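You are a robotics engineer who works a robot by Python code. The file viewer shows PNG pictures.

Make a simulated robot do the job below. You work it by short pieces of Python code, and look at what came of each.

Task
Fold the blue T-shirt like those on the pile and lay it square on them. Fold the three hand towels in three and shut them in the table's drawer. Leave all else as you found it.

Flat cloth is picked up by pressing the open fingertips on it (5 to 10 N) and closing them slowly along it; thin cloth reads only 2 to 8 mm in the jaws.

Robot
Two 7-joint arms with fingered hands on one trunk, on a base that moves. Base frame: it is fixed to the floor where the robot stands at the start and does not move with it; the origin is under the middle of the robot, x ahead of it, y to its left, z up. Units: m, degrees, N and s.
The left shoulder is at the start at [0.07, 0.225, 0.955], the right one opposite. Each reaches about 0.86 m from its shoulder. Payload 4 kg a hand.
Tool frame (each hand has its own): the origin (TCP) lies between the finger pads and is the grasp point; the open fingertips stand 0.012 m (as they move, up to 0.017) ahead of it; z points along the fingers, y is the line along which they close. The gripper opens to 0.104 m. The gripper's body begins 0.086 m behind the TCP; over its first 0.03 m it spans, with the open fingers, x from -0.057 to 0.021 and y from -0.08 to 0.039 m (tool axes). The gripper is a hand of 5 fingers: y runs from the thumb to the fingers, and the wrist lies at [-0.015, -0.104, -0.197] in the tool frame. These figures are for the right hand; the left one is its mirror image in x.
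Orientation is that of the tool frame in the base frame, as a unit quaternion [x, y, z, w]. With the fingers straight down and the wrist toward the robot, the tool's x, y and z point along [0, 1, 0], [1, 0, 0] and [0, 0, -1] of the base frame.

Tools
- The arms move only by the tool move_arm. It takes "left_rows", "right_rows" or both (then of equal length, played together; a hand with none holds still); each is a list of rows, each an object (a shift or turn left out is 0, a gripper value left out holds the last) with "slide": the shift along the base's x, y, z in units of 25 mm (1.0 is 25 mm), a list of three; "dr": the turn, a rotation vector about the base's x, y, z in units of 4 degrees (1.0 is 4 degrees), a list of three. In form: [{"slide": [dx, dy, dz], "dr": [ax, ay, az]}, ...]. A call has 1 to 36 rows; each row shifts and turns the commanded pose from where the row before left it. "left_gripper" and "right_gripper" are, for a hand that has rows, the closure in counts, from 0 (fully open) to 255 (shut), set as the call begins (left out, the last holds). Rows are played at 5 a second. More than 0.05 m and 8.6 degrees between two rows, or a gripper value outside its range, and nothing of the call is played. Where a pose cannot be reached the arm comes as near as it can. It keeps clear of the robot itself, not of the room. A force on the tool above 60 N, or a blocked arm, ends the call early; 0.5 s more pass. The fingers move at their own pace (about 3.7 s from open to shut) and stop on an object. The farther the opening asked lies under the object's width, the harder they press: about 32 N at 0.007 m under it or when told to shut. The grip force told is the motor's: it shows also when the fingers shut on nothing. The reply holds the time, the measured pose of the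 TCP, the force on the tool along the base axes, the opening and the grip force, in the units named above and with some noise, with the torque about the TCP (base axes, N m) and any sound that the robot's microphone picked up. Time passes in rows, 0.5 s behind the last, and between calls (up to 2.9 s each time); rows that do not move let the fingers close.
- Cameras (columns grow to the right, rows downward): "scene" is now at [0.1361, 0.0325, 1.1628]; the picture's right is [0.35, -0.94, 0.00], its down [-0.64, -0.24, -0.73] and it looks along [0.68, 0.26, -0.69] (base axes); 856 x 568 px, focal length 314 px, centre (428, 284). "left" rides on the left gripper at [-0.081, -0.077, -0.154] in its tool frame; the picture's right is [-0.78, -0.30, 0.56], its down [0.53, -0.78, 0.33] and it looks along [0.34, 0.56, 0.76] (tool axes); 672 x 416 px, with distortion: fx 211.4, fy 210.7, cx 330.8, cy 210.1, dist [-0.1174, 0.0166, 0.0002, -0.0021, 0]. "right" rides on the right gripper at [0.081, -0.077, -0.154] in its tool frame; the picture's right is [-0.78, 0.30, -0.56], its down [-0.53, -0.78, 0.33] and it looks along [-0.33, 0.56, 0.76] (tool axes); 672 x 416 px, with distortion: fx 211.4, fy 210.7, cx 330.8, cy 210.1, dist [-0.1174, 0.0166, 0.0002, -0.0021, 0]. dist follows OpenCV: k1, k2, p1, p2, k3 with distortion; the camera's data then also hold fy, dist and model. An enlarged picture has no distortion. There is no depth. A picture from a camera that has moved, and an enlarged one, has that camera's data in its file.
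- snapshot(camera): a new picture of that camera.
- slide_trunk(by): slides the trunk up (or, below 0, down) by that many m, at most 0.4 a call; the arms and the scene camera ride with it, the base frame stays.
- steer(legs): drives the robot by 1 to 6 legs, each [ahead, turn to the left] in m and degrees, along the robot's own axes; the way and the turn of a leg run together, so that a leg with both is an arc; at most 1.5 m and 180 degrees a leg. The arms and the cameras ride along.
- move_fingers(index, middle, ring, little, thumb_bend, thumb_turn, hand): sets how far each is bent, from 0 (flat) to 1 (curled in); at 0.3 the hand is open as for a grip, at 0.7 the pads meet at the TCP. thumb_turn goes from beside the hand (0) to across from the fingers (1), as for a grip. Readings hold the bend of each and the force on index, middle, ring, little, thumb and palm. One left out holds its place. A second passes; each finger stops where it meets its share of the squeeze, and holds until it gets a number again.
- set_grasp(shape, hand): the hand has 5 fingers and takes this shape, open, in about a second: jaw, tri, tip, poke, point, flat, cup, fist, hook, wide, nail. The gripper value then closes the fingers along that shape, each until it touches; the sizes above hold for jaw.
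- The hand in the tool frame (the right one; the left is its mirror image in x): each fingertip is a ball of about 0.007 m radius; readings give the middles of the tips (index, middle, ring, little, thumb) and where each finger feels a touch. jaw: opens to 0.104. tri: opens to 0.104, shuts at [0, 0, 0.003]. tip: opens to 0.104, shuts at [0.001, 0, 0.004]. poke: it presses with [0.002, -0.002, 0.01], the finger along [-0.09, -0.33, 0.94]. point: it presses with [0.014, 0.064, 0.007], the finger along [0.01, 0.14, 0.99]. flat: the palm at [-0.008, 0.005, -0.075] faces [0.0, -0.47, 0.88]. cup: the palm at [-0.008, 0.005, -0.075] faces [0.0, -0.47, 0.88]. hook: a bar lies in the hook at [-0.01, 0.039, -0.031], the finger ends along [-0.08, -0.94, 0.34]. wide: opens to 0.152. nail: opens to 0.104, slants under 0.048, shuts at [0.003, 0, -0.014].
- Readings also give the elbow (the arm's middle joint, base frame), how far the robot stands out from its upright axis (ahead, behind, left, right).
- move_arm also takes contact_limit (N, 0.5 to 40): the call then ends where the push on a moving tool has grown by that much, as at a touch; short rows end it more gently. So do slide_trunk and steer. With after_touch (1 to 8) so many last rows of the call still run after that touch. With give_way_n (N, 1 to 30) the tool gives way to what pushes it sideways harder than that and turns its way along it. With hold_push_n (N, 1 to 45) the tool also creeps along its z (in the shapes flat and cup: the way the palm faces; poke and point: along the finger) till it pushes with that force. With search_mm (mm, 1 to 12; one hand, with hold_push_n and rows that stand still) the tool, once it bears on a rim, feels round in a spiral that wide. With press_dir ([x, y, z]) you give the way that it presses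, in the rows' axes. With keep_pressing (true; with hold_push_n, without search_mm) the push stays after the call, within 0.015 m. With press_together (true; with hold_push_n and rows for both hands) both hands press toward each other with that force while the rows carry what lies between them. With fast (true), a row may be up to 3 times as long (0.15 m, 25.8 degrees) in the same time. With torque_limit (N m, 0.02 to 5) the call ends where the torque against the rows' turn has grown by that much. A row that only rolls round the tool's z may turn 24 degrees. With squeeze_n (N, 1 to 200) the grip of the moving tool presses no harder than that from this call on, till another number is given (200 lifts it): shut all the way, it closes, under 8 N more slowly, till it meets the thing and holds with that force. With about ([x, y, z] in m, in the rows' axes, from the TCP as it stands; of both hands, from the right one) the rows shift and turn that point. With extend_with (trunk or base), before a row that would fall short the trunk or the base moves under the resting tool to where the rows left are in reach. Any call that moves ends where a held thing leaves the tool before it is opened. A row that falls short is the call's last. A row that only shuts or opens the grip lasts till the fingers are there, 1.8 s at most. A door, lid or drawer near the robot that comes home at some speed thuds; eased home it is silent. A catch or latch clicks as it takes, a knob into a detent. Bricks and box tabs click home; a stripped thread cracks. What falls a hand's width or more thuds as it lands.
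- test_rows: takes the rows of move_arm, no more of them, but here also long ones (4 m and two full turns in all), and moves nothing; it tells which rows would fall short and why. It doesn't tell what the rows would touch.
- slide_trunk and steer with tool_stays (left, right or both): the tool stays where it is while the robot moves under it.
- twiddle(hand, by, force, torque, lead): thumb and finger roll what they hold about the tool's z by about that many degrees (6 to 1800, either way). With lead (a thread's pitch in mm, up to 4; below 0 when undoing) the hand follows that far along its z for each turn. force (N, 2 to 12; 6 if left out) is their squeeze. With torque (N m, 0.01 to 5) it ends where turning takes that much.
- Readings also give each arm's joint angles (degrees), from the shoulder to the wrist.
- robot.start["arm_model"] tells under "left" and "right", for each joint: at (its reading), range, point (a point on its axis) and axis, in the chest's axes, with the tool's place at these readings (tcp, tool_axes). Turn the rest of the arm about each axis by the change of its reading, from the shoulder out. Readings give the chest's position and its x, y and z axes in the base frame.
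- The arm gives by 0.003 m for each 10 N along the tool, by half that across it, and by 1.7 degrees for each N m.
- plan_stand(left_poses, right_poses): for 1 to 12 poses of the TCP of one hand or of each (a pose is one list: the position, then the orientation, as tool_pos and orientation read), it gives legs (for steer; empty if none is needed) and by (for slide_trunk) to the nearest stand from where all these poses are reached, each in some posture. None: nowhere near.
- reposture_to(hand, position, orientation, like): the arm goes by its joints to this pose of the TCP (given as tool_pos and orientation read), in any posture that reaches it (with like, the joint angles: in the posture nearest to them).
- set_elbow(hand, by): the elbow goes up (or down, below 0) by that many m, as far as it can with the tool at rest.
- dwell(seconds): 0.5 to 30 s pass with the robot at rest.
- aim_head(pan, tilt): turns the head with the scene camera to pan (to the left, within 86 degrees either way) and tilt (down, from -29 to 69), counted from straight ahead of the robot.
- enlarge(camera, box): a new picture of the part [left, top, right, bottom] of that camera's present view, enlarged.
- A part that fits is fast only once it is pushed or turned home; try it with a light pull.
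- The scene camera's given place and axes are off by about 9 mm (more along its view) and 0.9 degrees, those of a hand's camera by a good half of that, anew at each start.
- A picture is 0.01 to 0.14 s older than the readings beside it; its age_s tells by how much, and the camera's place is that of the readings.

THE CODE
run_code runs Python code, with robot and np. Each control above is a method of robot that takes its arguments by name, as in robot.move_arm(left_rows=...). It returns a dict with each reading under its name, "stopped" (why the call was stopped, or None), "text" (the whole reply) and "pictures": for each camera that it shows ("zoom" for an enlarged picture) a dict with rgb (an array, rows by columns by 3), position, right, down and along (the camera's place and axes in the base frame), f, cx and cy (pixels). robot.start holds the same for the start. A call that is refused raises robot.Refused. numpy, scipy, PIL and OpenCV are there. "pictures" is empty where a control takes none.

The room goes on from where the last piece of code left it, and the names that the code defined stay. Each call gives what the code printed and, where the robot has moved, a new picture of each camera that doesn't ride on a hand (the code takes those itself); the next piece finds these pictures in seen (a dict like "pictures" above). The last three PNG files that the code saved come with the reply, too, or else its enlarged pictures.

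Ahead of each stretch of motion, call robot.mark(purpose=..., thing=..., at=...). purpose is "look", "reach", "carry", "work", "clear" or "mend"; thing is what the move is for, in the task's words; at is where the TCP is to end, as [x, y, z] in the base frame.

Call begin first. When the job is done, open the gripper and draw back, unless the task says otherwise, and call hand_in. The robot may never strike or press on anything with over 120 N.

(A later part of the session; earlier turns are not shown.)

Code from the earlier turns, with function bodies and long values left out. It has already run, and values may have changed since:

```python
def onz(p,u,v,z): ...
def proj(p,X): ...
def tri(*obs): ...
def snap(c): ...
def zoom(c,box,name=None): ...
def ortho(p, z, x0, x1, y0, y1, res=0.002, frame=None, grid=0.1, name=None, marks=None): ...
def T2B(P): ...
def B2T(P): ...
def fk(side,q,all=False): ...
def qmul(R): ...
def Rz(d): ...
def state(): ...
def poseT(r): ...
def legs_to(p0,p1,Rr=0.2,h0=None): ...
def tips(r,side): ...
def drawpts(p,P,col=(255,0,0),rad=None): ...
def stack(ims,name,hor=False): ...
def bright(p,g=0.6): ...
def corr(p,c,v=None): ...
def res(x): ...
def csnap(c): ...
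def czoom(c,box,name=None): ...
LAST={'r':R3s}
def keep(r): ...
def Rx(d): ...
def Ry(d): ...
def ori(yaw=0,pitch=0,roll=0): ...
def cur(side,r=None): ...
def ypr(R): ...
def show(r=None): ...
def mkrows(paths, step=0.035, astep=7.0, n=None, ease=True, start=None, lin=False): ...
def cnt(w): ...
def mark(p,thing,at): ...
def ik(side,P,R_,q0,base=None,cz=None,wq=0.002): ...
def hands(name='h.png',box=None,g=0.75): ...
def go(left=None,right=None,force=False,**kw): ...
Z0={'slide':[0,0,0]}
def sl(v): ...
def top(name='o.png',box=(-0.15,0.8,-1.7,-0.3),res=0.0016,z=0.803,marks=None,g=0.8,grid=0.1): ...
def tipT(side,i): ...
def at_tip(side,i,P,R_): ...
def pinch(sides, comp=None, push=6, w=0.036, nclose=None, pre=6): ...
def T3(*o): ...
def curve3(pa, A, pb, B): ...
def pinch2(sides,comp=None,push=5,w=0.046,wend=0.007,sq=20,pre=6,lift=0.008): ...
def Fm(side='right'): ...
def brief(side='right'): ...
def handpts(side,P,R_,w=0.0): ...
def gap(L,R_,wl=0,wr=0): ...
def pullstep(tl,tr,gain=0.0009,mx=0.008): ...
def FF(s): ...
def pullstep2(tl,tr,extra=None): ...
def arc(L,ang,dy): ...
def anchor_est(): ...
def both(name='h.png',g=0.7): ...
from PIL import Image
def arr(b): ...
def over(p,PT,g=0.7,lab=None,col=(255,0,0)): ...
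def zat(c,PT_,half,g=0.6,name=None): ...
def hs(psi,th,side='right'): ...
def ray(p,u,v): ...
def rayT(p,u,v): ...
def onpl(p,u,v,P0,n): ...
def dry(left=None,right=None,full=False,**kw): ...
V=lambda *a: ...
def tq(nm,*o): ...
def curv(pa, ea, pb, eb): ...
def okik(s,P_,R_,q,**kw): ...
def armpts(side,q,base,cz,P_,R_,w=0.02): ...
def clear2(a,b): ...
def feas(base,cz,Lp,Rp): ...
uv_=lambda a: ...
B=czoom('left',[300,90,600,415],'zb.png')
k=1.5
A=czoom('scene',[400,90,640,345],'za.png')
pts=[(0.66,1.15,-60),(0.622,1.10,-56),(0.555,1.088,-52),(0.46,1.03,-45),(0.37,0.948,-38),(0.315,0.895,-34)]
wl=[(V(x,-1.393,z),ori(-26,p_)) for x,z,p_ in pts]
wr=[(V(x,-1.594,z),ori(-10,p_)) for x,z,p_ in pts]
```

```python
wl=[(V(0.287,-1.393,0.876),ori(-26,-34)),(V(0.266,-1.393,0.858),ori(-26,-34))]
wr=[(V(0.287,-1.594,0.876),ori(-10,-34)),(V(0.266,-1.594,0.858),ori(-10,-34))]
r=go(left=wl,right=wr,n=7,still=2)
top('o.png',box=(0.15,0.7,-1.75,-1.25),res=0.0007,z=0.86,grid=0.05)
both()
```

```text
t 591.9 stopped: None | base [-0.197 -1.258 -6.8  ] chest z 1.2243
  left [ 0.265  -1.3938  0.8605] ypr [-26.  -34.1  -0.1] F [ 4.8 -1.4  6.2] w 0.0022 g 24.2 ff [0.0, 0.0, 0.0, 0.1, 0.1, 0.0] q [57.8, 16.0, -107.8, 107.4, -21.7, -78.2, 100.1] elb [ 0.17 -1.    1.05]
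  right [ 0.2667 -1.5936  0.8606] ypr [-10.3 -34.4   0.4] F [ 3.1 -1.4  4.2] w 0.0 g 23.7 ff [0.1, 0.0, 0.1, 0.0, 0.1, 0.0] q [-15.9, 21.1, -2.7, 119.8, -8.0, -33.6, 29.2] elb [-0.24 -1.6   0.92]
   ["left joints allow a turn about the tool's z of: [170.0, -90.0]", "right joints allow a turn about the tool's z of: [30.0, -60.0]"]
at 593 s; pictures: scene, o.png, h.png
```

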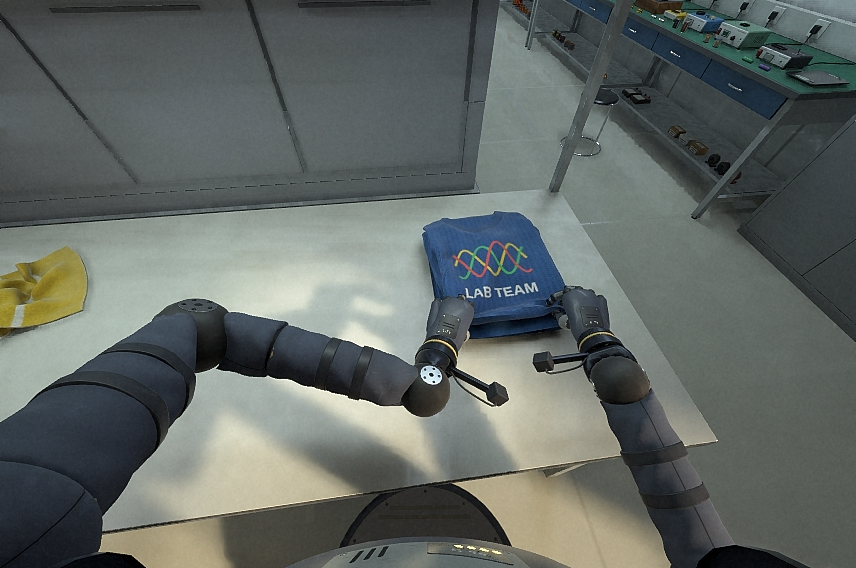

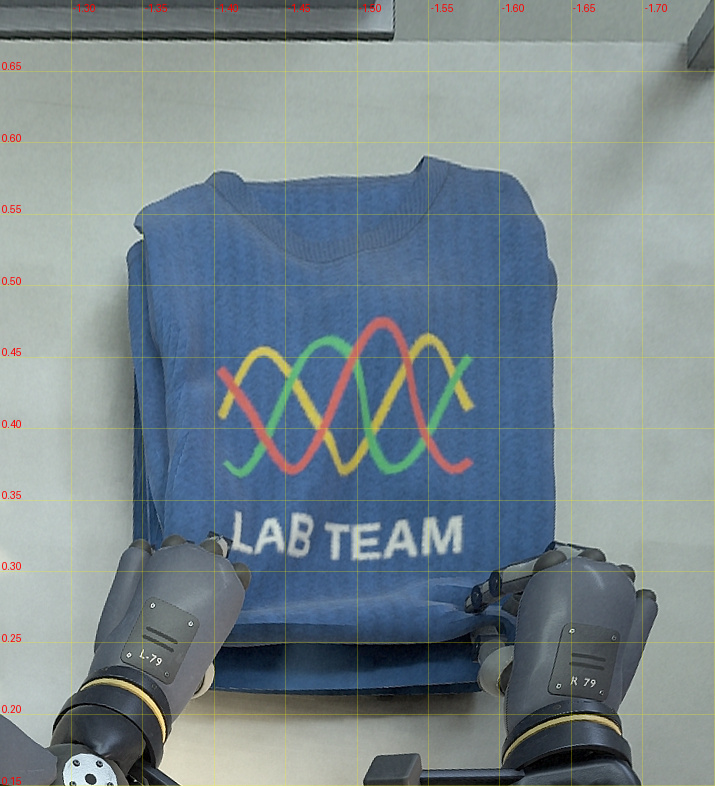

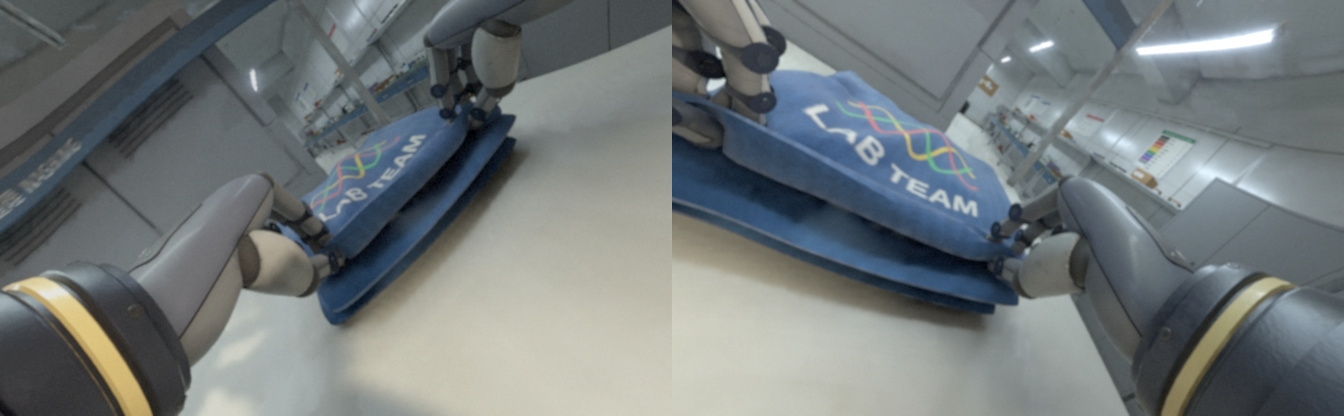

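```python
r=go(left=[(V(0.259,-1.393,0.866),ori(-26,-34))],right=[(V(0.257,-1.594,0.866),ori(-10,-34))],n=3,quiet=True)
mark('clear','blue T-shirt',(0.2,-1.45,0.99))
r=keep(robot.move_arm(left_rows=[sl(V(0,0,0.0012))]*6,right_rows=[sl(V(0,0,0.0012))]*6,left_gripper=cnt(0.036),right_gripper=cnt(0.036),squeeze_n=200)); print(r['stopped'])
wl=[(V(0.232,-1.385,0.885),ori(-26,-34)),(V(0.21,-1.36,0.93),ori(-24,-32)),(V(0.30,-1.12,0.97),ori(-15,-25))]
wr=[(V(0.228,-1.592,0.885),ori(-10,-34)),(V(0.22,-1.61,0.93),ori(-8,-30)),(V(0.24,-1.70,0.98),ori(5,-22))]
print(dry(left=wl,right=wr))
r=go(left=wl,right=wr,still=1)
top('o.png',box=(0.15,0.7,-1.75,-1.25),res=0.0007,z=0.86,grid=0.05)
A=zat('scene',V(0.40,-1.49,0.85),75,0.6,'za.png')
both()
```

```text
None
(12, 'every row is in reach')
t 599.3 stopped: None | base [-0.197 -1.258 -6.8  ] chest z 1.2257
  left [ 0.3004 -1.1192  0.9707] ypr [-14.7 -25.2  -0. ] F [ 1.2 -1.9  0.8] w 0.037 g 0.1 ff [0.1, 0.0, 0.0, 0.0, 0.0, 0.1] q [71.6, 67.6, -99.7, 138.4, 0.3, -63.6, 89.9] elb [ 0.07 -0.76  1.18]
  right [ 0.2408 -1.6992  0.98  ] ypr [  5.  -22.3   0.1] F [ 1.5 -0.3 -2.2] w 0.0372 g 0.1 ff [0.0, 0.1, 0.0, 0.0, 0.1, 0.0] q [-27.6, 67.8, 20.9, 121.7, 54.1, -35.1, 17.4] elb [-0.23 -1.79  1.11]
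   ["left joints allow a turn about the tool's z of: [50.0, -60.0]", "right joints allow a turn about the tool's z of: [90.0, -10.0]"]
at 599 s; pictures: scene, o.png, za.png, h.png
```

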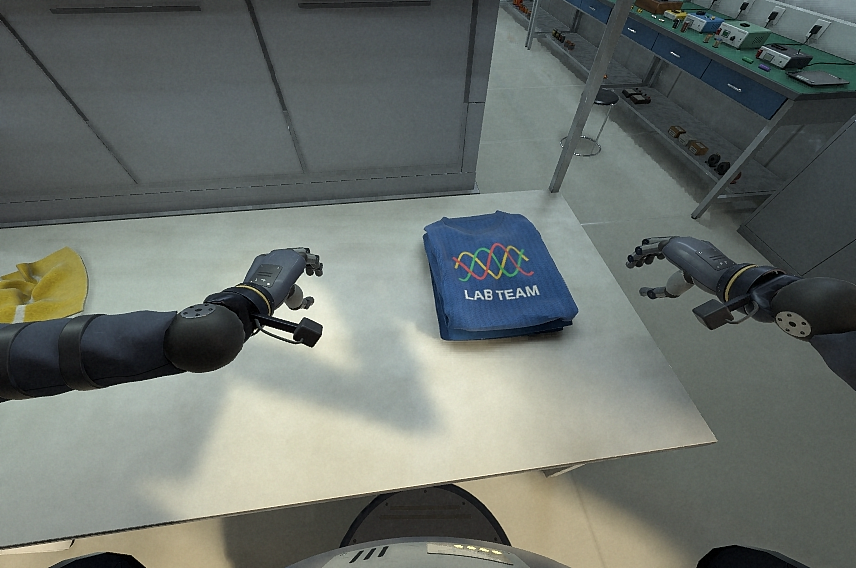

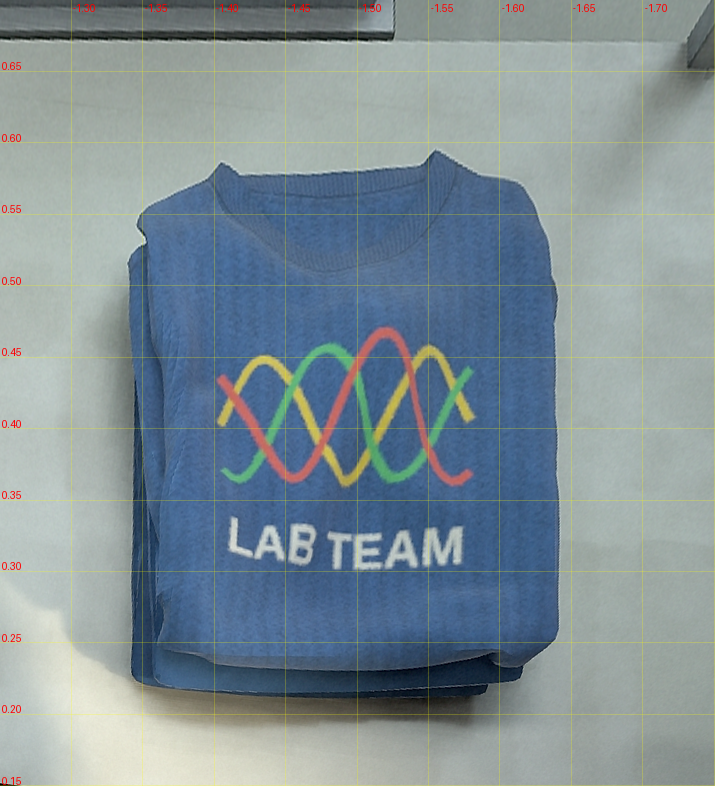

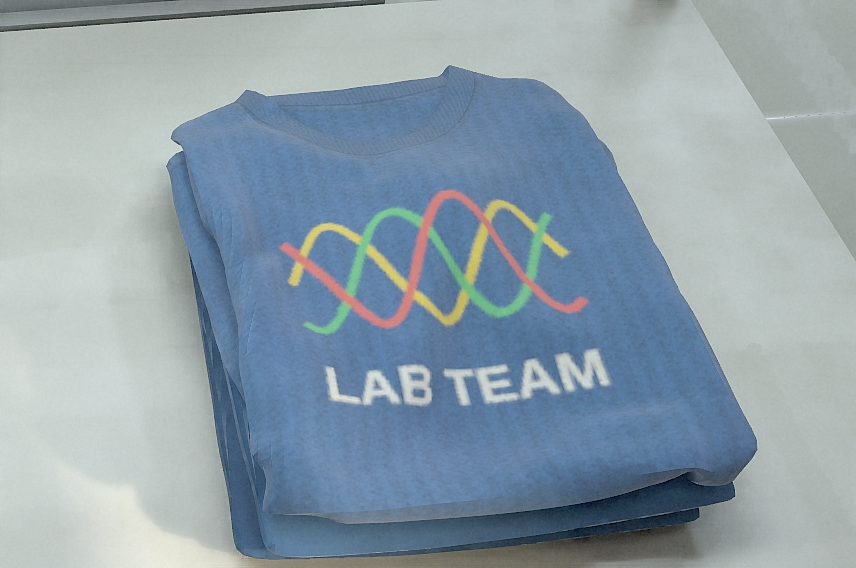

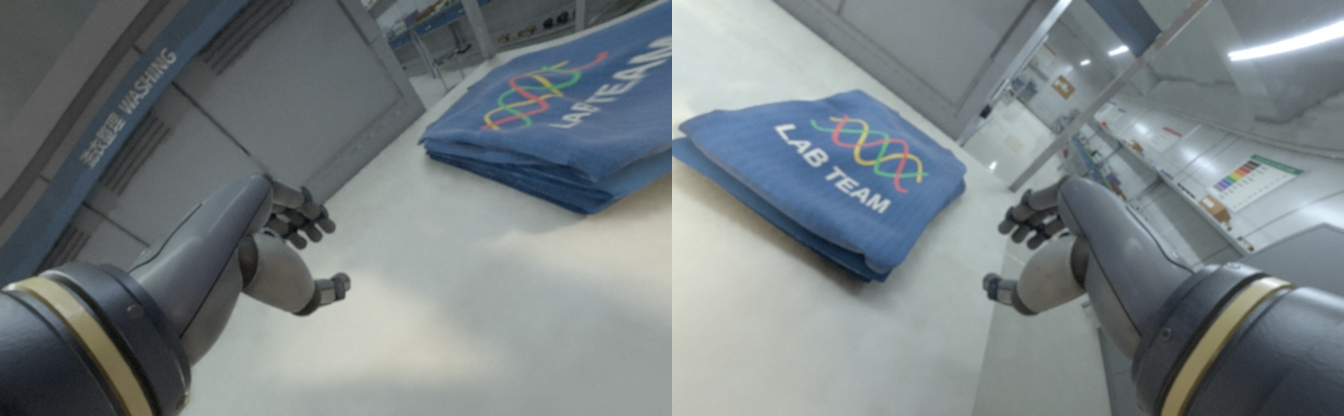

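```python
pr=csnap('right'); Bz=zat('right',V(0.40,-1.49,0.86),110,0.7,'zb.png')
mark('reach','hand towels',(0.3,-0.36,0.95))
keep(robot.steer(legs=[[0,100.5],[0.90,0],[0,-93.7]])); show()
top('o.png',box=(-0.1,0.75,-0.75,0.1),res=0.0009,z=0.815,grid=0.05)
```

```text
t 612.3 stopped: None | base [-0.259 -0.363  0.8  ] chest z 1.2257
  left [ 0.2183 -0.1572  0.9706] ypr [ -6.8 -25.2   0.1] F [ 1.5 -0.2  1.5] w 0.037 g 0.1 ff [0.0, 0.1, 0.1, 0.1, 0.1, 0.1] q [71.4, 67.5, -99.5, 138.4, 0.3, -63.8, 89.8] elb [-0.06  0.16  1.18]
  right [ 0.2391 -0.7399  0.9801] ypr [ 12.9 -22.3   0.1] F [ 1.6 -0.8 -1.8] w 0.0372 g 0.0 ff [0.1, 0.0, 0.0, 0.0, 0.0, 0.0] q [-27.7, 67.8, 21.0, 121.7, 54.2, -35.1, 17.3] elb [-0.22 -0.9   1.11]
at 612 s; pictures: scene, zb.png, o.png
```

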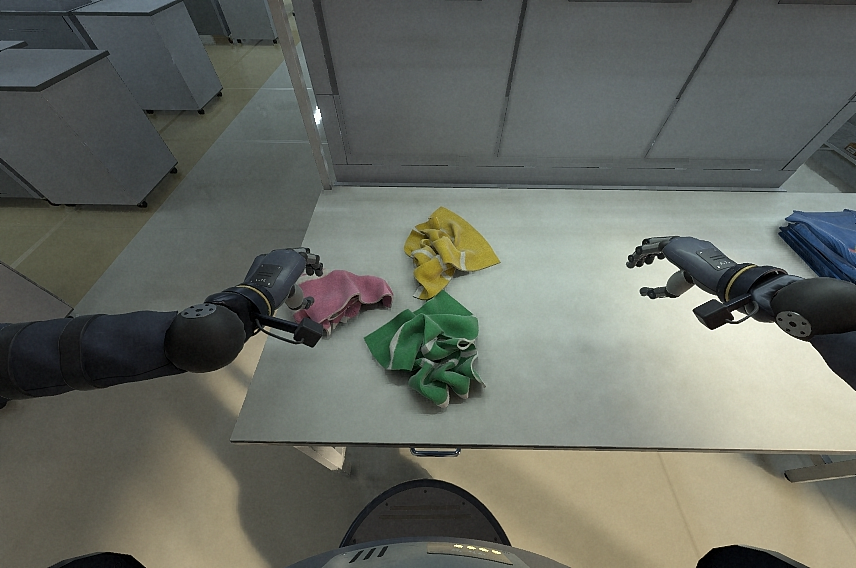

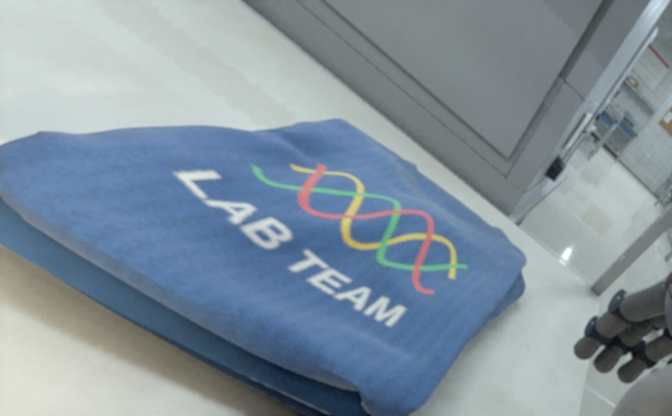

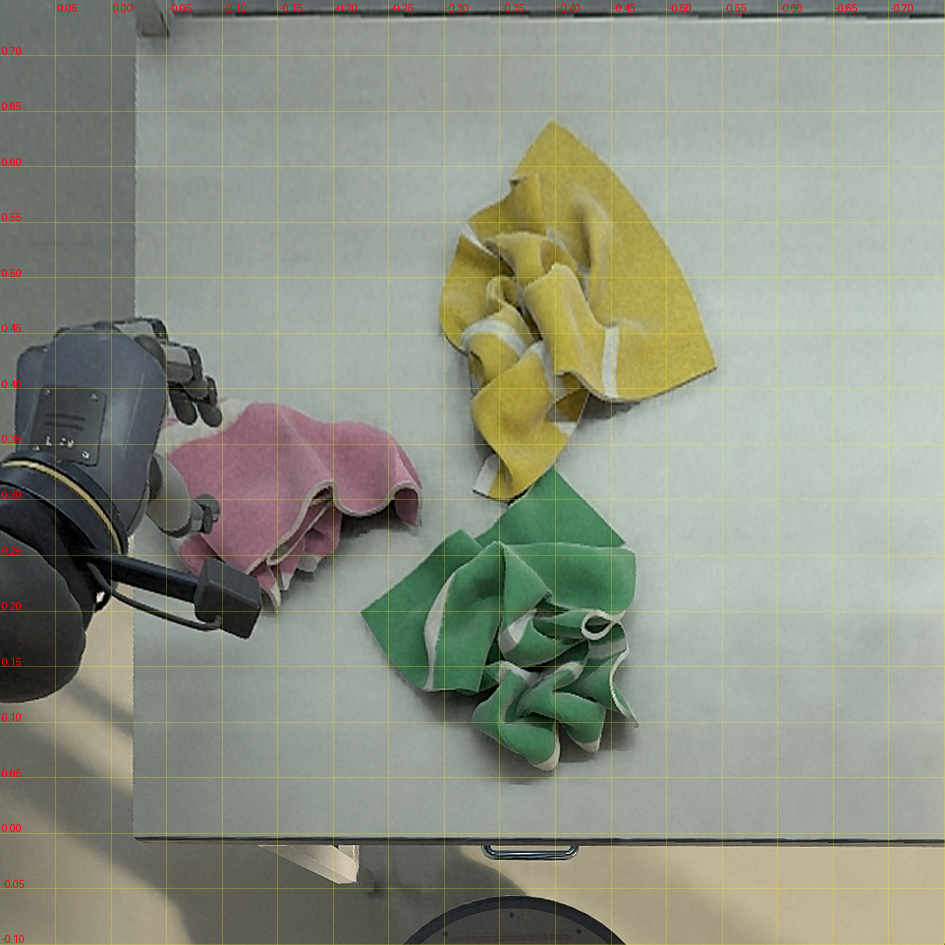

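```python
Y_=zat('scene',V(0.46,-0.41,0.815),52,0.7,'za.png')
G_=zat('scene',V(0.19,-0.35,0.815),66,0.7,'zb.png')
P_=zat('scene',V(0.30,-0.16,0.815),44,0.7,'zc.png')
```

```text
at 612 s; pictures: za.png, zb.png, zc.png
```

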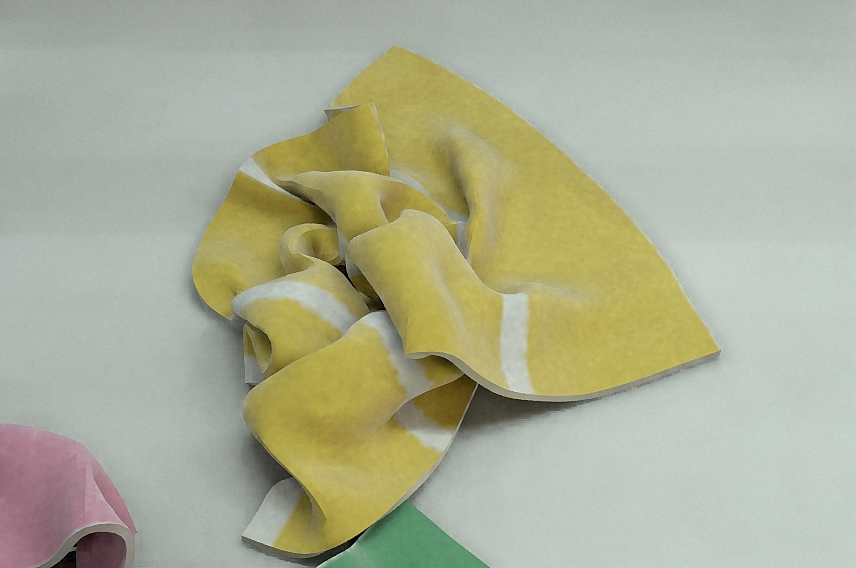

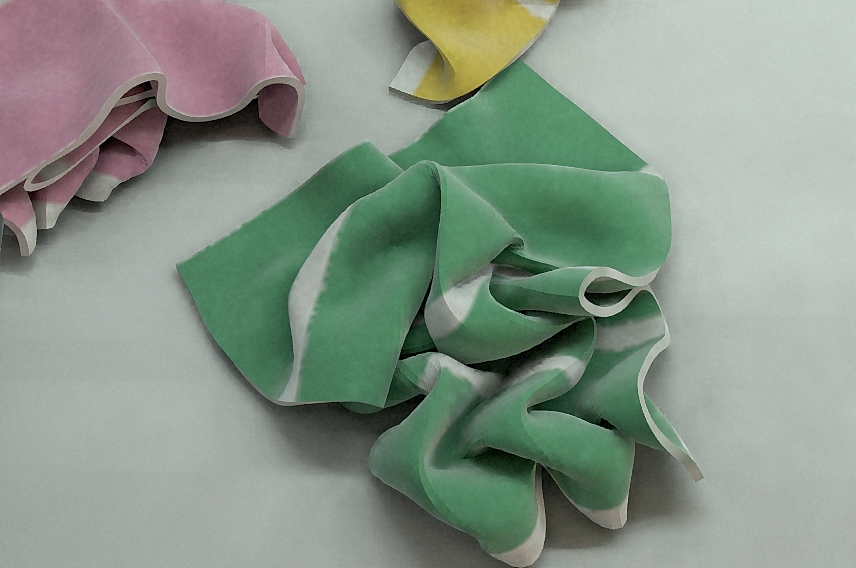

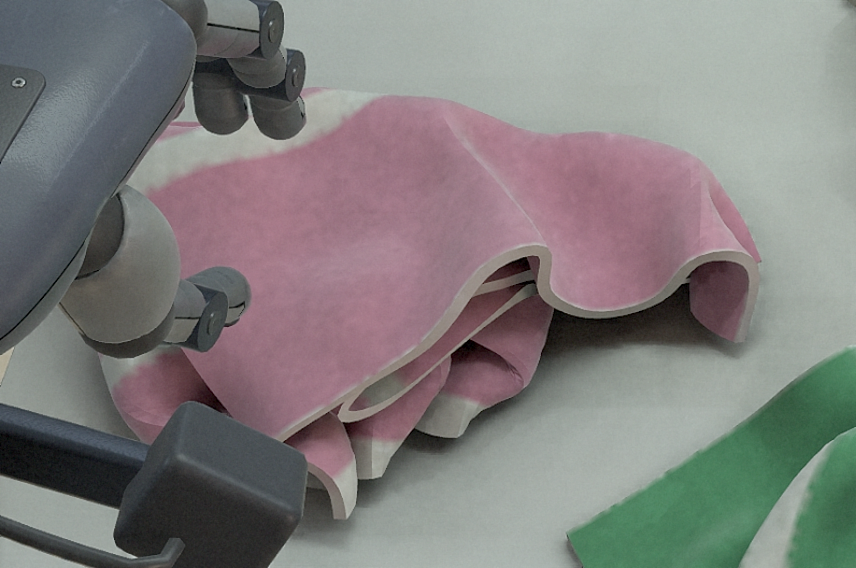

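```python
on=lambda p,u,v,z=0.804: np.round(onpl(p,u,v,(0,0,z),(0,0,1)),4)
for nm,uv in [('Yb',(719,350)),('short1',(680,285)),('short2',(615,200)),('Ya',(393,46)),('long1',(660,373)),('long2',(580,396)),('stripe',(520,394)),('Yw',(243,537))]: print(nm,on(Y_,*uv))
for nm,uv in [('Ga',(178,265)),('Gb',(521,60))]: print(nm,on(G_,*uv))
qL=LAST['r']['left_joint angles']; qR=LAST['r']['right_joint angles']
for cz in (1.225,1.15,1.08):
    for yaw in (-65,-55,-45):
        print(cz,yaw,okik('right',V(0.443,-0.522,0.813),ori(yaw,5),qR,cz=cz))
```

```text
Yb [ 0.4297 -0.5485  0.804 ]
short1 [ 0.4723 -0.5349  0.804 ]
short2 [ 0.5323 -0.5085  0.804 ]
Ya [ 0.6542 -0.3961  0.804 ]
long1 [ 0.4147 -0.5187  0.804 ]
long2 [ 0.3998 -0.4797  0.804 ]
stripe [ 0.4006 -0.4518  0.804 ]
Yw [ 0.3167 -0.3256  0.804 ]
Ga [ 0.2052 -0.2232  0.804 ]
Gb [ 0.3368 -0.3988  0.804 ]
1.225 -65 (np.True_, [58, -6, -28, 29, -12, -82, 88], 0.0)
1.225 -55 (np.True_, [53, -3, -26, 39, -12, -81, 77], 0.0)
1.225 -45 (np.True_, [49, -1, -25, 46, -11, -79, 67], 0.0)
1.15 -65 (np.True_, [58, -3, -26, 44, -12, -95, 82], 0.0)
1.15 -55 (np.True_, [55, -1, -26, 51, -11, -93, 73], 0.0)
1.15 -45 (np.True_, [52, 1, -25, 56, -8, -90, 63], 0.0)
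1.08 -65 (np.True_, [62, -2, -26, 49, -10, -104, 79], 0.0)
1.08 -55 (np.True_, [59, 0, -26, 56, -9, -102, 70], 0.0)
1.08 -45 (np.True_, [57, 2, -26, 61, -6, -99, 61], 0.0)
at 612 s; pictures: none, as the robot has not moved
```

```python
import time
show()
```

```text
t 612.3 stopped: None | base [-0.259 -0.363  0.8  ] chest z 1.2257
  left [ 0.2183 -0.1572  0.9706] ypr [ -6.8 -25.2   0.1] F [ 1.5 -0.2  1.5] w 0.037 g 0.1 ff [0.0, 0.1, 0.1, 0.1, 0.1, 0.1] q [71.4, 67.5, -99.5, 138.4, 0.3, -63.8, 89.8] elb [-0.06  0.16  1.18]
  right [ 0.2391 -0.7399  0.9801] ypr [ 12.9 -22.3   0.1] F [ 1.6 -0.8 -1.8] w 0.0372 g 0.0 ff [0.1, 0.0, 0.0, 0.0, 0.0, 0.0] q [-27.7, 67.8, 21.0, 121.7, 54.2, -35.1, 17.3] elb [-0.22 -0.9   1.11]
at 612 s; pictures: none, as the robot has not moved
```

```python
p=csnap('scene'); Image.fromarray(arr(bright(p,0.8))).save('s.png')
top('o.png',box=(-0.05,0.75,-0.8,0.05),res=0.001,z=0.805)
both('h.png')
```

```text
at 612 s; pictures: s.png, o.png, h.png
```

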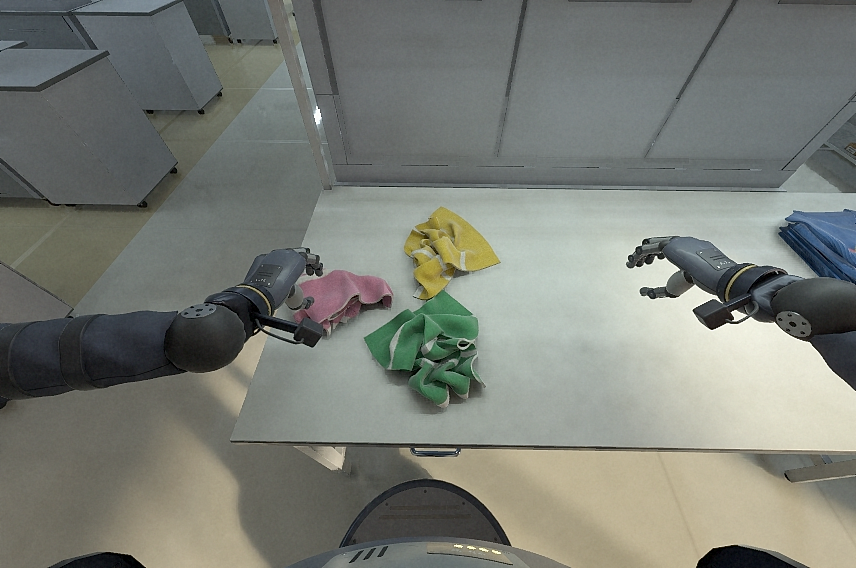

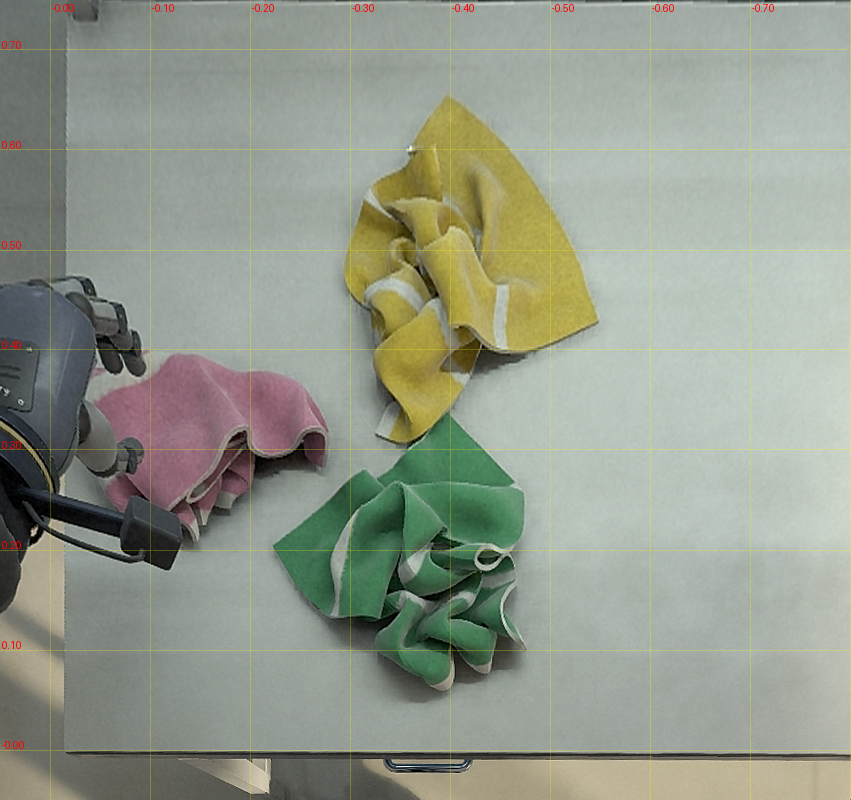

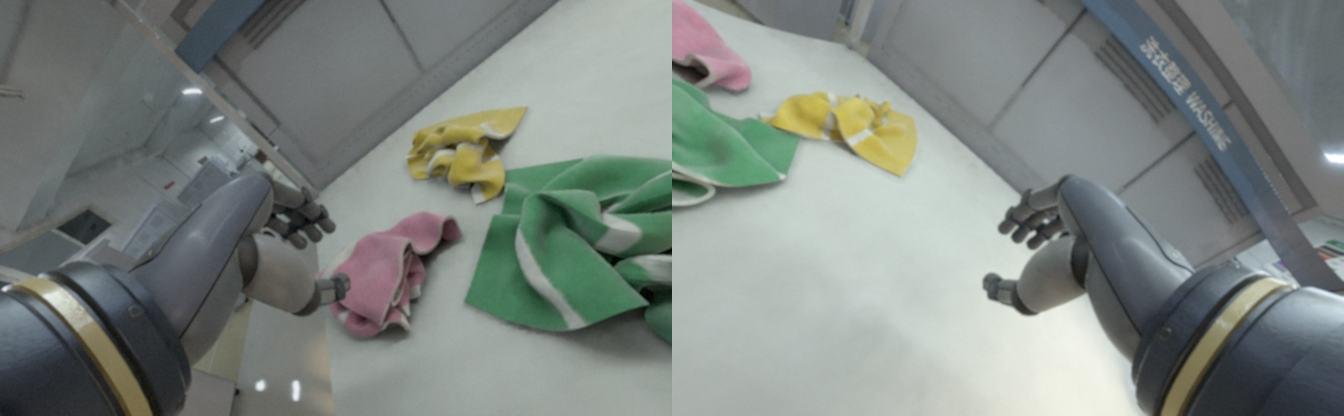

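```python
Ry_=ori(-57,5)
wp=[(V(0.40,-0.57,0.91),ori(-42,-3)),(V(0.443,-0.522,0.845),Ry_)]
print(dry(right=wp+[(V(0.443,-0.522,0.815),Ry_)]))
mark('reach','yellow hand towel',V(0.443,-0.522,0.817))
r=go(right=wp,rg=cnt(0.05))
a=zat('right',V(0.44,-0.52,0.805),70,0.8,'a.png'); b=zat('scene',V(0.44,-0.52,0.805),50,0.8,'b.png')
print(B2T(tips(r,'right')).round(4))
```

```text
(14, 'every row is in reach')
t 615.4 stopped: None | base [-0.259 -0.363  0.9  ] chest z 1.2257
  left [ 0.218  -0.1571  0.9706] ypr [ -6.8 -25.2   0.1] F [ 1.6 -0.5  1.7] w 0.037 g 0.1 ff [0.1, 0.1, 0.0, 0.0, 0.0, 0.1] q [71.4, 67.4, -99.5, 138.4, 0.3, -63.8, 89.9] elb [-0.06  0.16  1.18]
  right [ 0.4433 -0.5211  0.8452] ypr [-57.    4.9  -0. ] F [ 0.2  1.3 -1.1] w 0.0496 g 0.1 ff [0.1, 0.0, 0.1, 0.0, 0.1, 0.1] q [54.4, -0.8, -30.8, 43.9, -7.3, -87.8, 79.1] elb [ 0.09 -0.57  1.05]
   ["right joints allow a turn about the tool's z of: [10.0, -120.0]"]
[[ 0.4654 -0.5438  0.8387]
 [ 0.4514 -0.5537  0.8385]
 [ 0.437  -0.5626  0.8417]
 [ 0.4265 -0.5735  0.8553]
 [ 0.4249 -0.4929  0.845 ]]
at 615 s; pictures: scene, a.png, b.png
```

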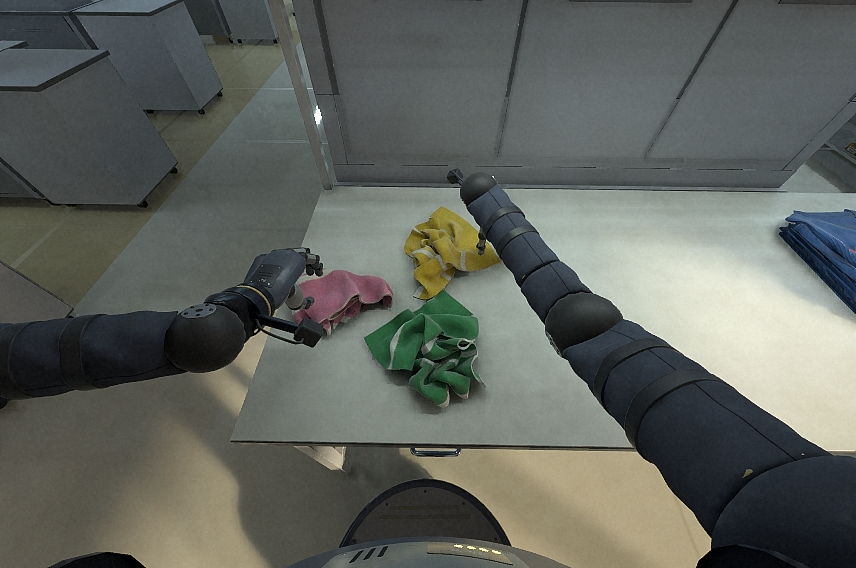

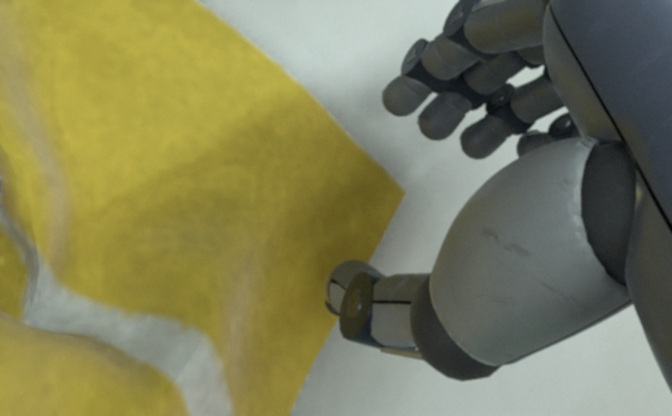

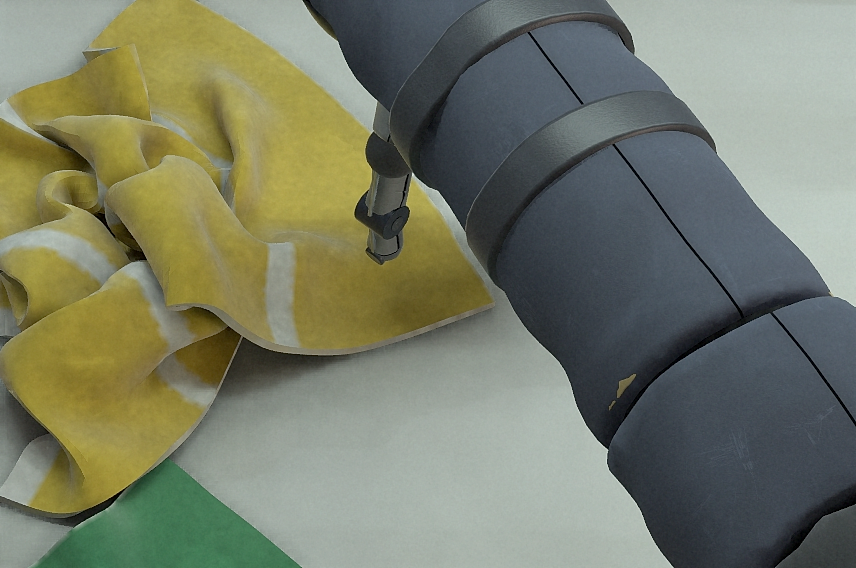

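```python
G=V(0.43,-0.55,0.8)
tq('corner',(a,404,193),(b,494,305))
print('short',[on(a,*q,0.804) for q in [(404,193),(340,128),(270,60),(200,0)]])
curv(a,[(385,228),(360,275),(325,335),(295,400)],b,[(494,305),(440,323),(380,345),(330,354),(290,352),(250,340)])
```

```text
corner [ 0.427 -0.547  0.804] [0.0016 0.0016] d=0.006
short [array([ 0.4265, -0.5454,  0.804 ]), array([ 0.4625, -0.5332,  0.804 ]), array([ 0.4983, -0.5201,  0.804 ]), array([ 0.5288, -0.5064,  0.804 ])]
   (385, 228) [ 0.4197 -0.5304  0.8038] 0.0002
   (360, 275) [ 0.4112 -0.512   0.8038] 0.0001
   (325, 335) [ 0.402  -0.49    0.8035] 0.0003
   (295, 400) [ 0.3935 -0.4699  0.8081] 0.0001
at 615 s; pictures: none, as the robot has not moved
```

```python
Ry_=ori(-57,3.5)
r=go(right=[(V(0.4425,-0.5215,0.816),Ry_)],step=0.012,quiet=True)
r=keep(robot.move_arm(right_rows=[Z0]*6,hold_push_n=6)); show()
print(B2T(tips(r,'right')).round(4))
a=zat('right',V(0.44,-0.52,0.805),60,0.8,'a.png')
```

```text
t 618.1 stopped: None | base [-0.259 -0.363  0.9  ] chest z 1.2257
  left [ 0.2176 -0.1569  0.9708] ypr [ -6.8 -25.2  -0. ] F [ 1.7 -0.4  1.3] w 0.037 g 0.1 ff [0.0, 0.1, 0.0, 0.0, 0.1, 0.1] q [71.4, 67.4, -99.5, 138.4, 0.3, -63.8, 89.9] elb [-0.06  0.16  1.18]
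  right [ 0.4427 -0.5218  0.8127] ypr [-57.    3.2   0.4] F [1.9 1.  6.1] w 0.0498 g 0.0 ff [2.1, 1.2, 0.0, 0.1, 0.1, 0.1] q [53.2, -1.8, -31.9, 39.1, -9.3, -82.3, 82.0] elb [ 0.09 -0.56  1.04]
   ["right joints allow a turn about the tool's z of: [10.0, -120.0]"]
[[ 0.4649 -0.5447  0.8072]
 [ 0.451  -0.5545  0.8068]
 [ 0.4365 -0.5634  0.8099]
 [ 0.4256 -0.574   0.8234]
 [ 0.4243 -0.4937  0.8115]]
at 618 s; pictures: scene, a.png
```

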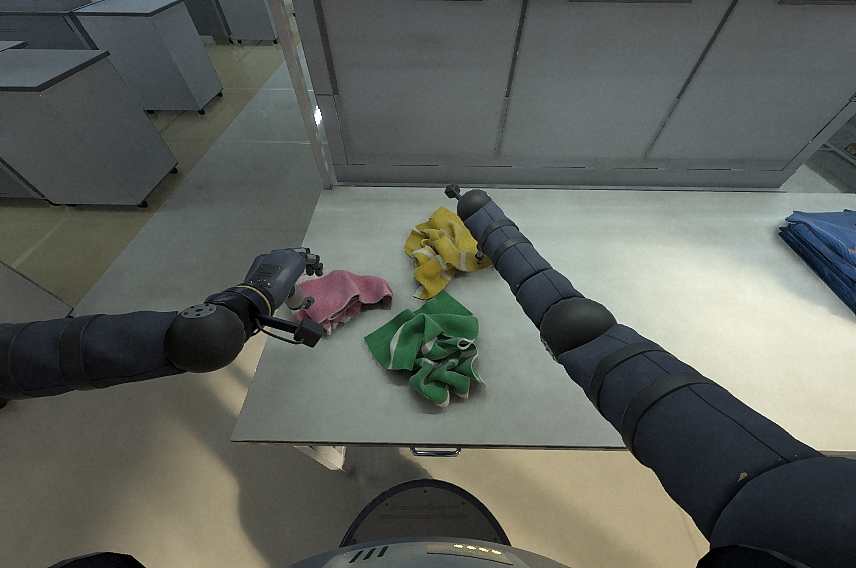

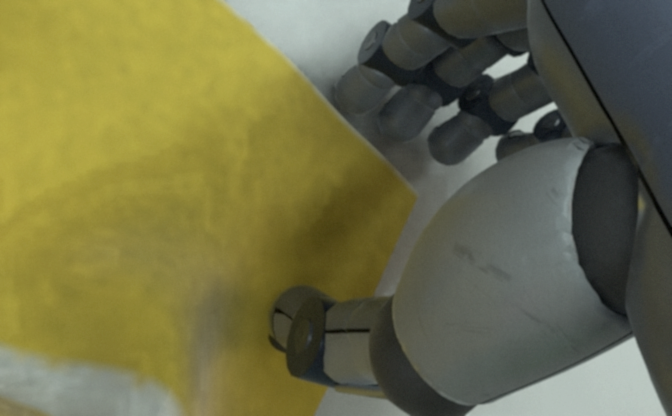

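```python
mark('reach','yellow hand towel',V(0.443,-0.522,0.815))
r=pinch2(['right'],push=8.5,w=0.05,pre=4,sq=20)
a=zat('right',V(0.44,-0.52,0.81),60,0.8,'a.png')
```

```text
pressed [('right', array([0.8069, 0.8063, 0.8109]), 8.8)] None
gathered [('right', 0.0098, 8.5, array([ 0.4423, -0.5197,  0.8108]), array([ 0.0087,  0.0102, -0.009 ]))]
t 624.0 stopped: None | base [-0.259 -0.363  0.9  ] chest z 1.2254
  left [ 0.2181 -0.1569  0.9708] ypr [ -6.8 -25.2   0.1] F [ 1.5 -0.4  0.5] w 0.037 g 0.1 ff [0.0, 0.0, 0.0, 0.0, 0.0, 0.0] q [71.5, 67.5, -99.4, 138.5, 0.4, -63.8, 89.8] elb [-0.06  0.16  1.18]
  right [ 0.4422 -0.5216  0.8134] ypr [-57.    3.5   0.2] F [ 1.5 -0.8 -0.6] w 0.0036 g 20.2 ff [0.0, 0.0, 0.1, 0.1, 0.1, 0.1] q [54.0, -0.6, -35.9, 39.5, -5.2, -83.0, 83.2] elb [ 0.09 -0.57  1.04]
   ["right joints allow a turn about the tool's z of: [10.0, -120.0]"]
[('right', [[0.0059, 0.008, 0.0036], [-0.0125, 0.009, 0.0038], [0.0011, -0.008, 0.002]])]
at 624 s; pictures: scene, a.png
```

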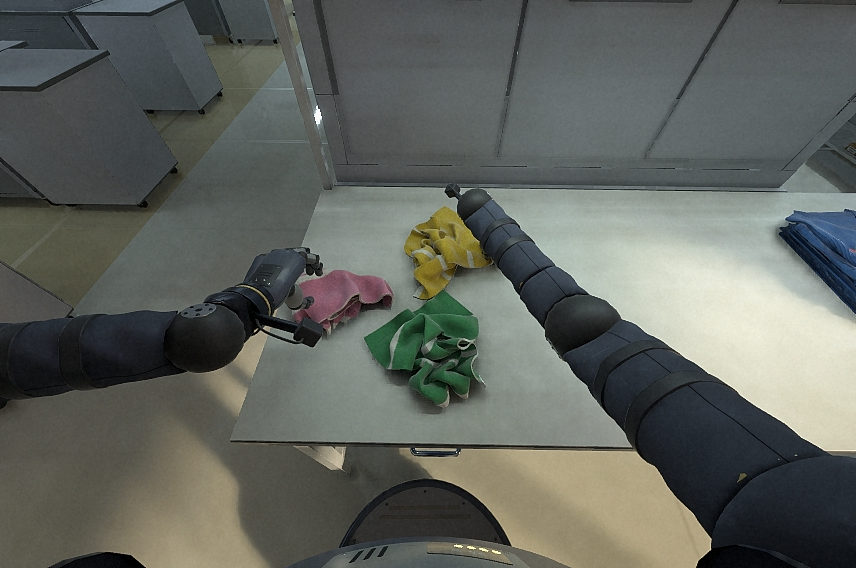

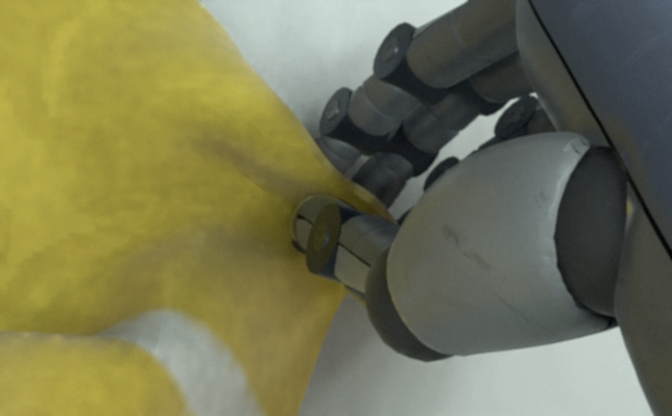

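```python
wp=[(V(0.438,-0.53,0.86),ori(-55,2)),(V(0.41,-0.58,1.02),ori(-35,-12)),(V(0.33,-0.64,1.20),ori(-10,-35)),(V(0.24,-0.66,1.28),ori(5,-45))]
print(dry(right=wp,step=0.03))
mark('carry','yellow hand towel',V(0.24,-0.66,1.28))
r=go(right=wp,step=0.03)
brief('right')
both('h.png')
```

```text
(20, 'every row is in reach')
t 628.5 stopped: None | base [-0.259 -0.363  0.9  ] chest z 1.2256
  left [ 0.2181 -0.1569  0.9707] ypr [ -6.7 -25.2   0.1] F [ 1.6 -0.7  0.2] w 0.037 g 0.0 ff [0.1, 0.0, 0.0, 0.0, 0.0, 0.0] q [71.5, 67.5, -99.5, 138.4, 0.3, -63.8, 89.8] elb [-0.06  0.16  1.18]
  right [ 0.2397 -0.6602  1.28  ] ypr [  5.1 -44.8  -0.2] F [ 3.4 -0.2 -3.7] w 0.0022 g 20.1 ff [0.1, 0.0, 0.0, 0.1, 0.0, 0.0] q [39.2, 55.1, 7.2, 138.1, 46.4, -83.0, 33.3] elb [-0.05 -0.86  1.09]
   ["right joints allow a turn about the tool's z of: [40.0, -220.0]"]
right [ 0.2397 -0.6602  1.28  ] F [ 3.4 -0.2 -3.7] g 20.1 tips y [ 0.0091  0.0089 -0.0063]
at 629 s; pictures: scene, h.png
```

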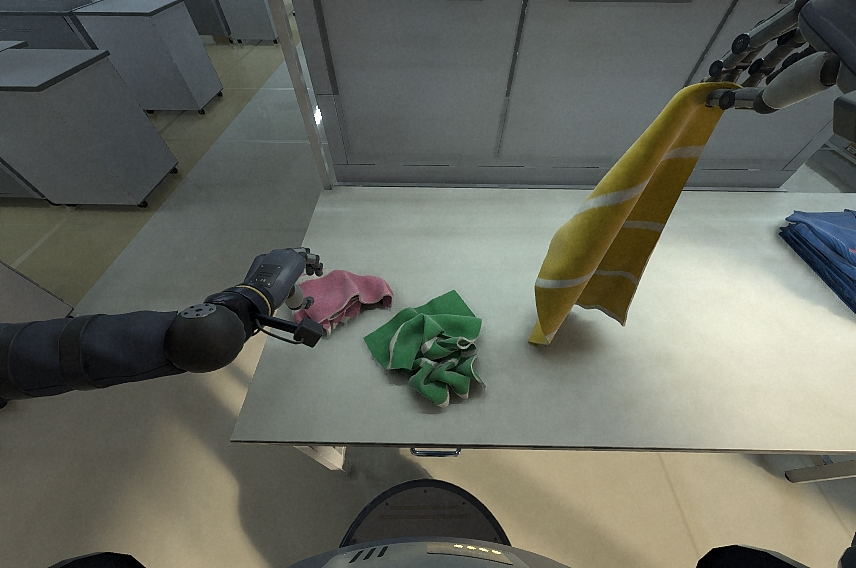

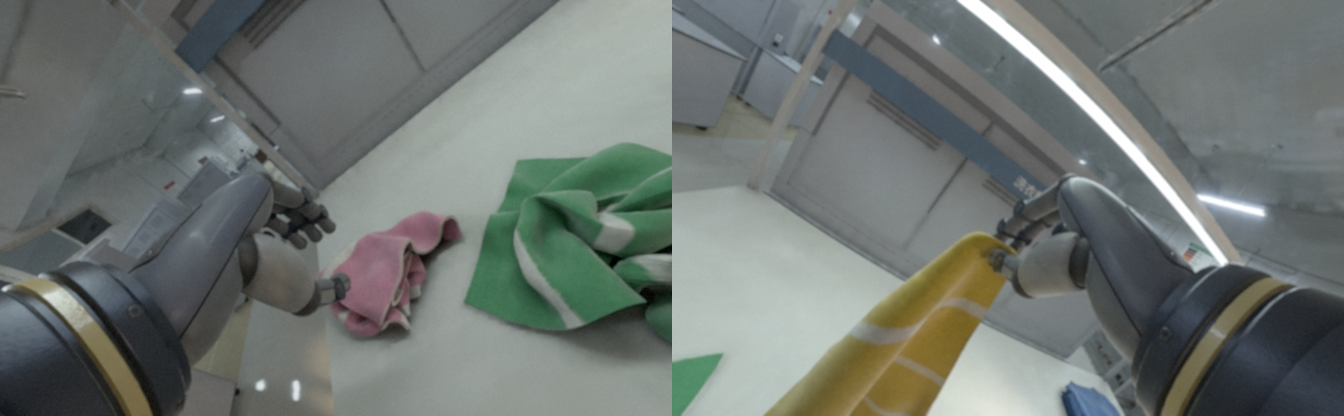

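```python
a=czoom('scene',[420,60,840,370],'a.png'); Image.fromarray(arr(bright(a,0.65))).save('a.png')
b=czoom('right',[150,170,420,415],'b.png'); Image.fromarray(arr(bright(b,0.7))).save('b.png')
```

```text
at 632 s; pictures: a.png, b.png
```

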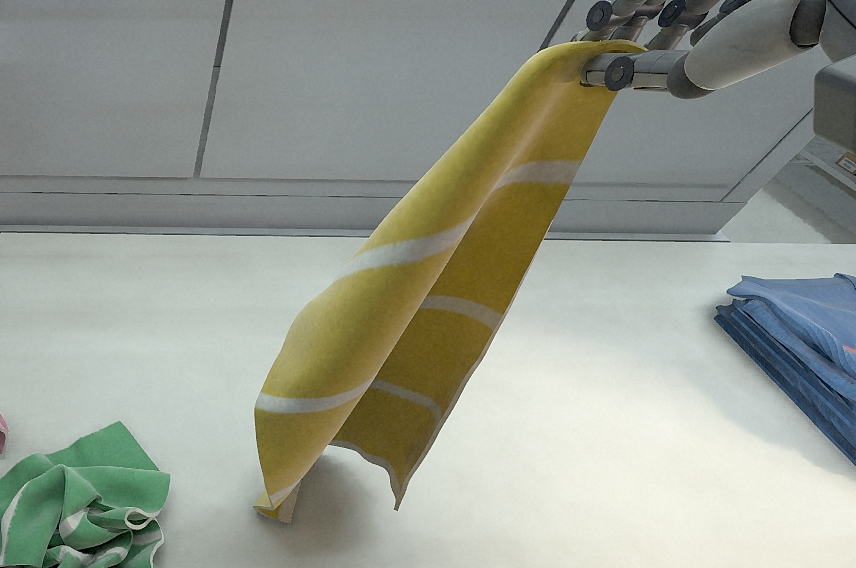

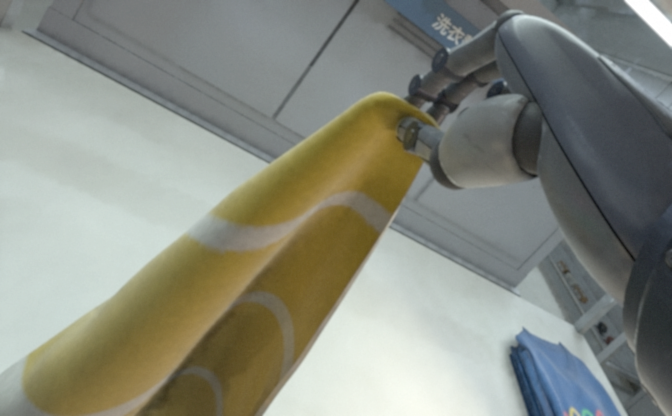

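```python
mark('reach','drawer handle',V(0.0,-0.38,0.70))
r=keep(robot.steer(legs=[[-0.48,-0.9]])); show()
p=csnap('scene'); Image.fromarray(arr(bright(p,0.7))).save('s.png')
both('h.png')
```

```text
t 635.5 stopped: None | base [-0.739 -0.372  0.5  ] chest z 1.2256
  left [-0.2605 -0.1686  0.9699] ypr [ -7.4 -25.1   0.1] F [ 1.5 -0.5  1.4] w 0.037 g 0.1 ff [0.0, 0.0, 0.0, 0.0, 0.1, 0.0] q [71.4, 67.5, -99.5, 138.4, 0.3, -63.8, 89.8] elb [-0.54  0.15  1.18]
  right [-0.2438 -0.6723  1.2787] ypr [  4.4 -44.7  -0.1] F [ 2.5 -1.5 -1.6] w 0.0022 g 20.1 ff [0.1, 0.0, 0.0, 0.0, 0.1, 0.0] q [39.1, 55.0, 7.2, 138.1, 46.4, -83.0, 33.3] elb [-0.53 -0.87  1.09]
at 636 s; pictures: scene, s.png, h.png
```

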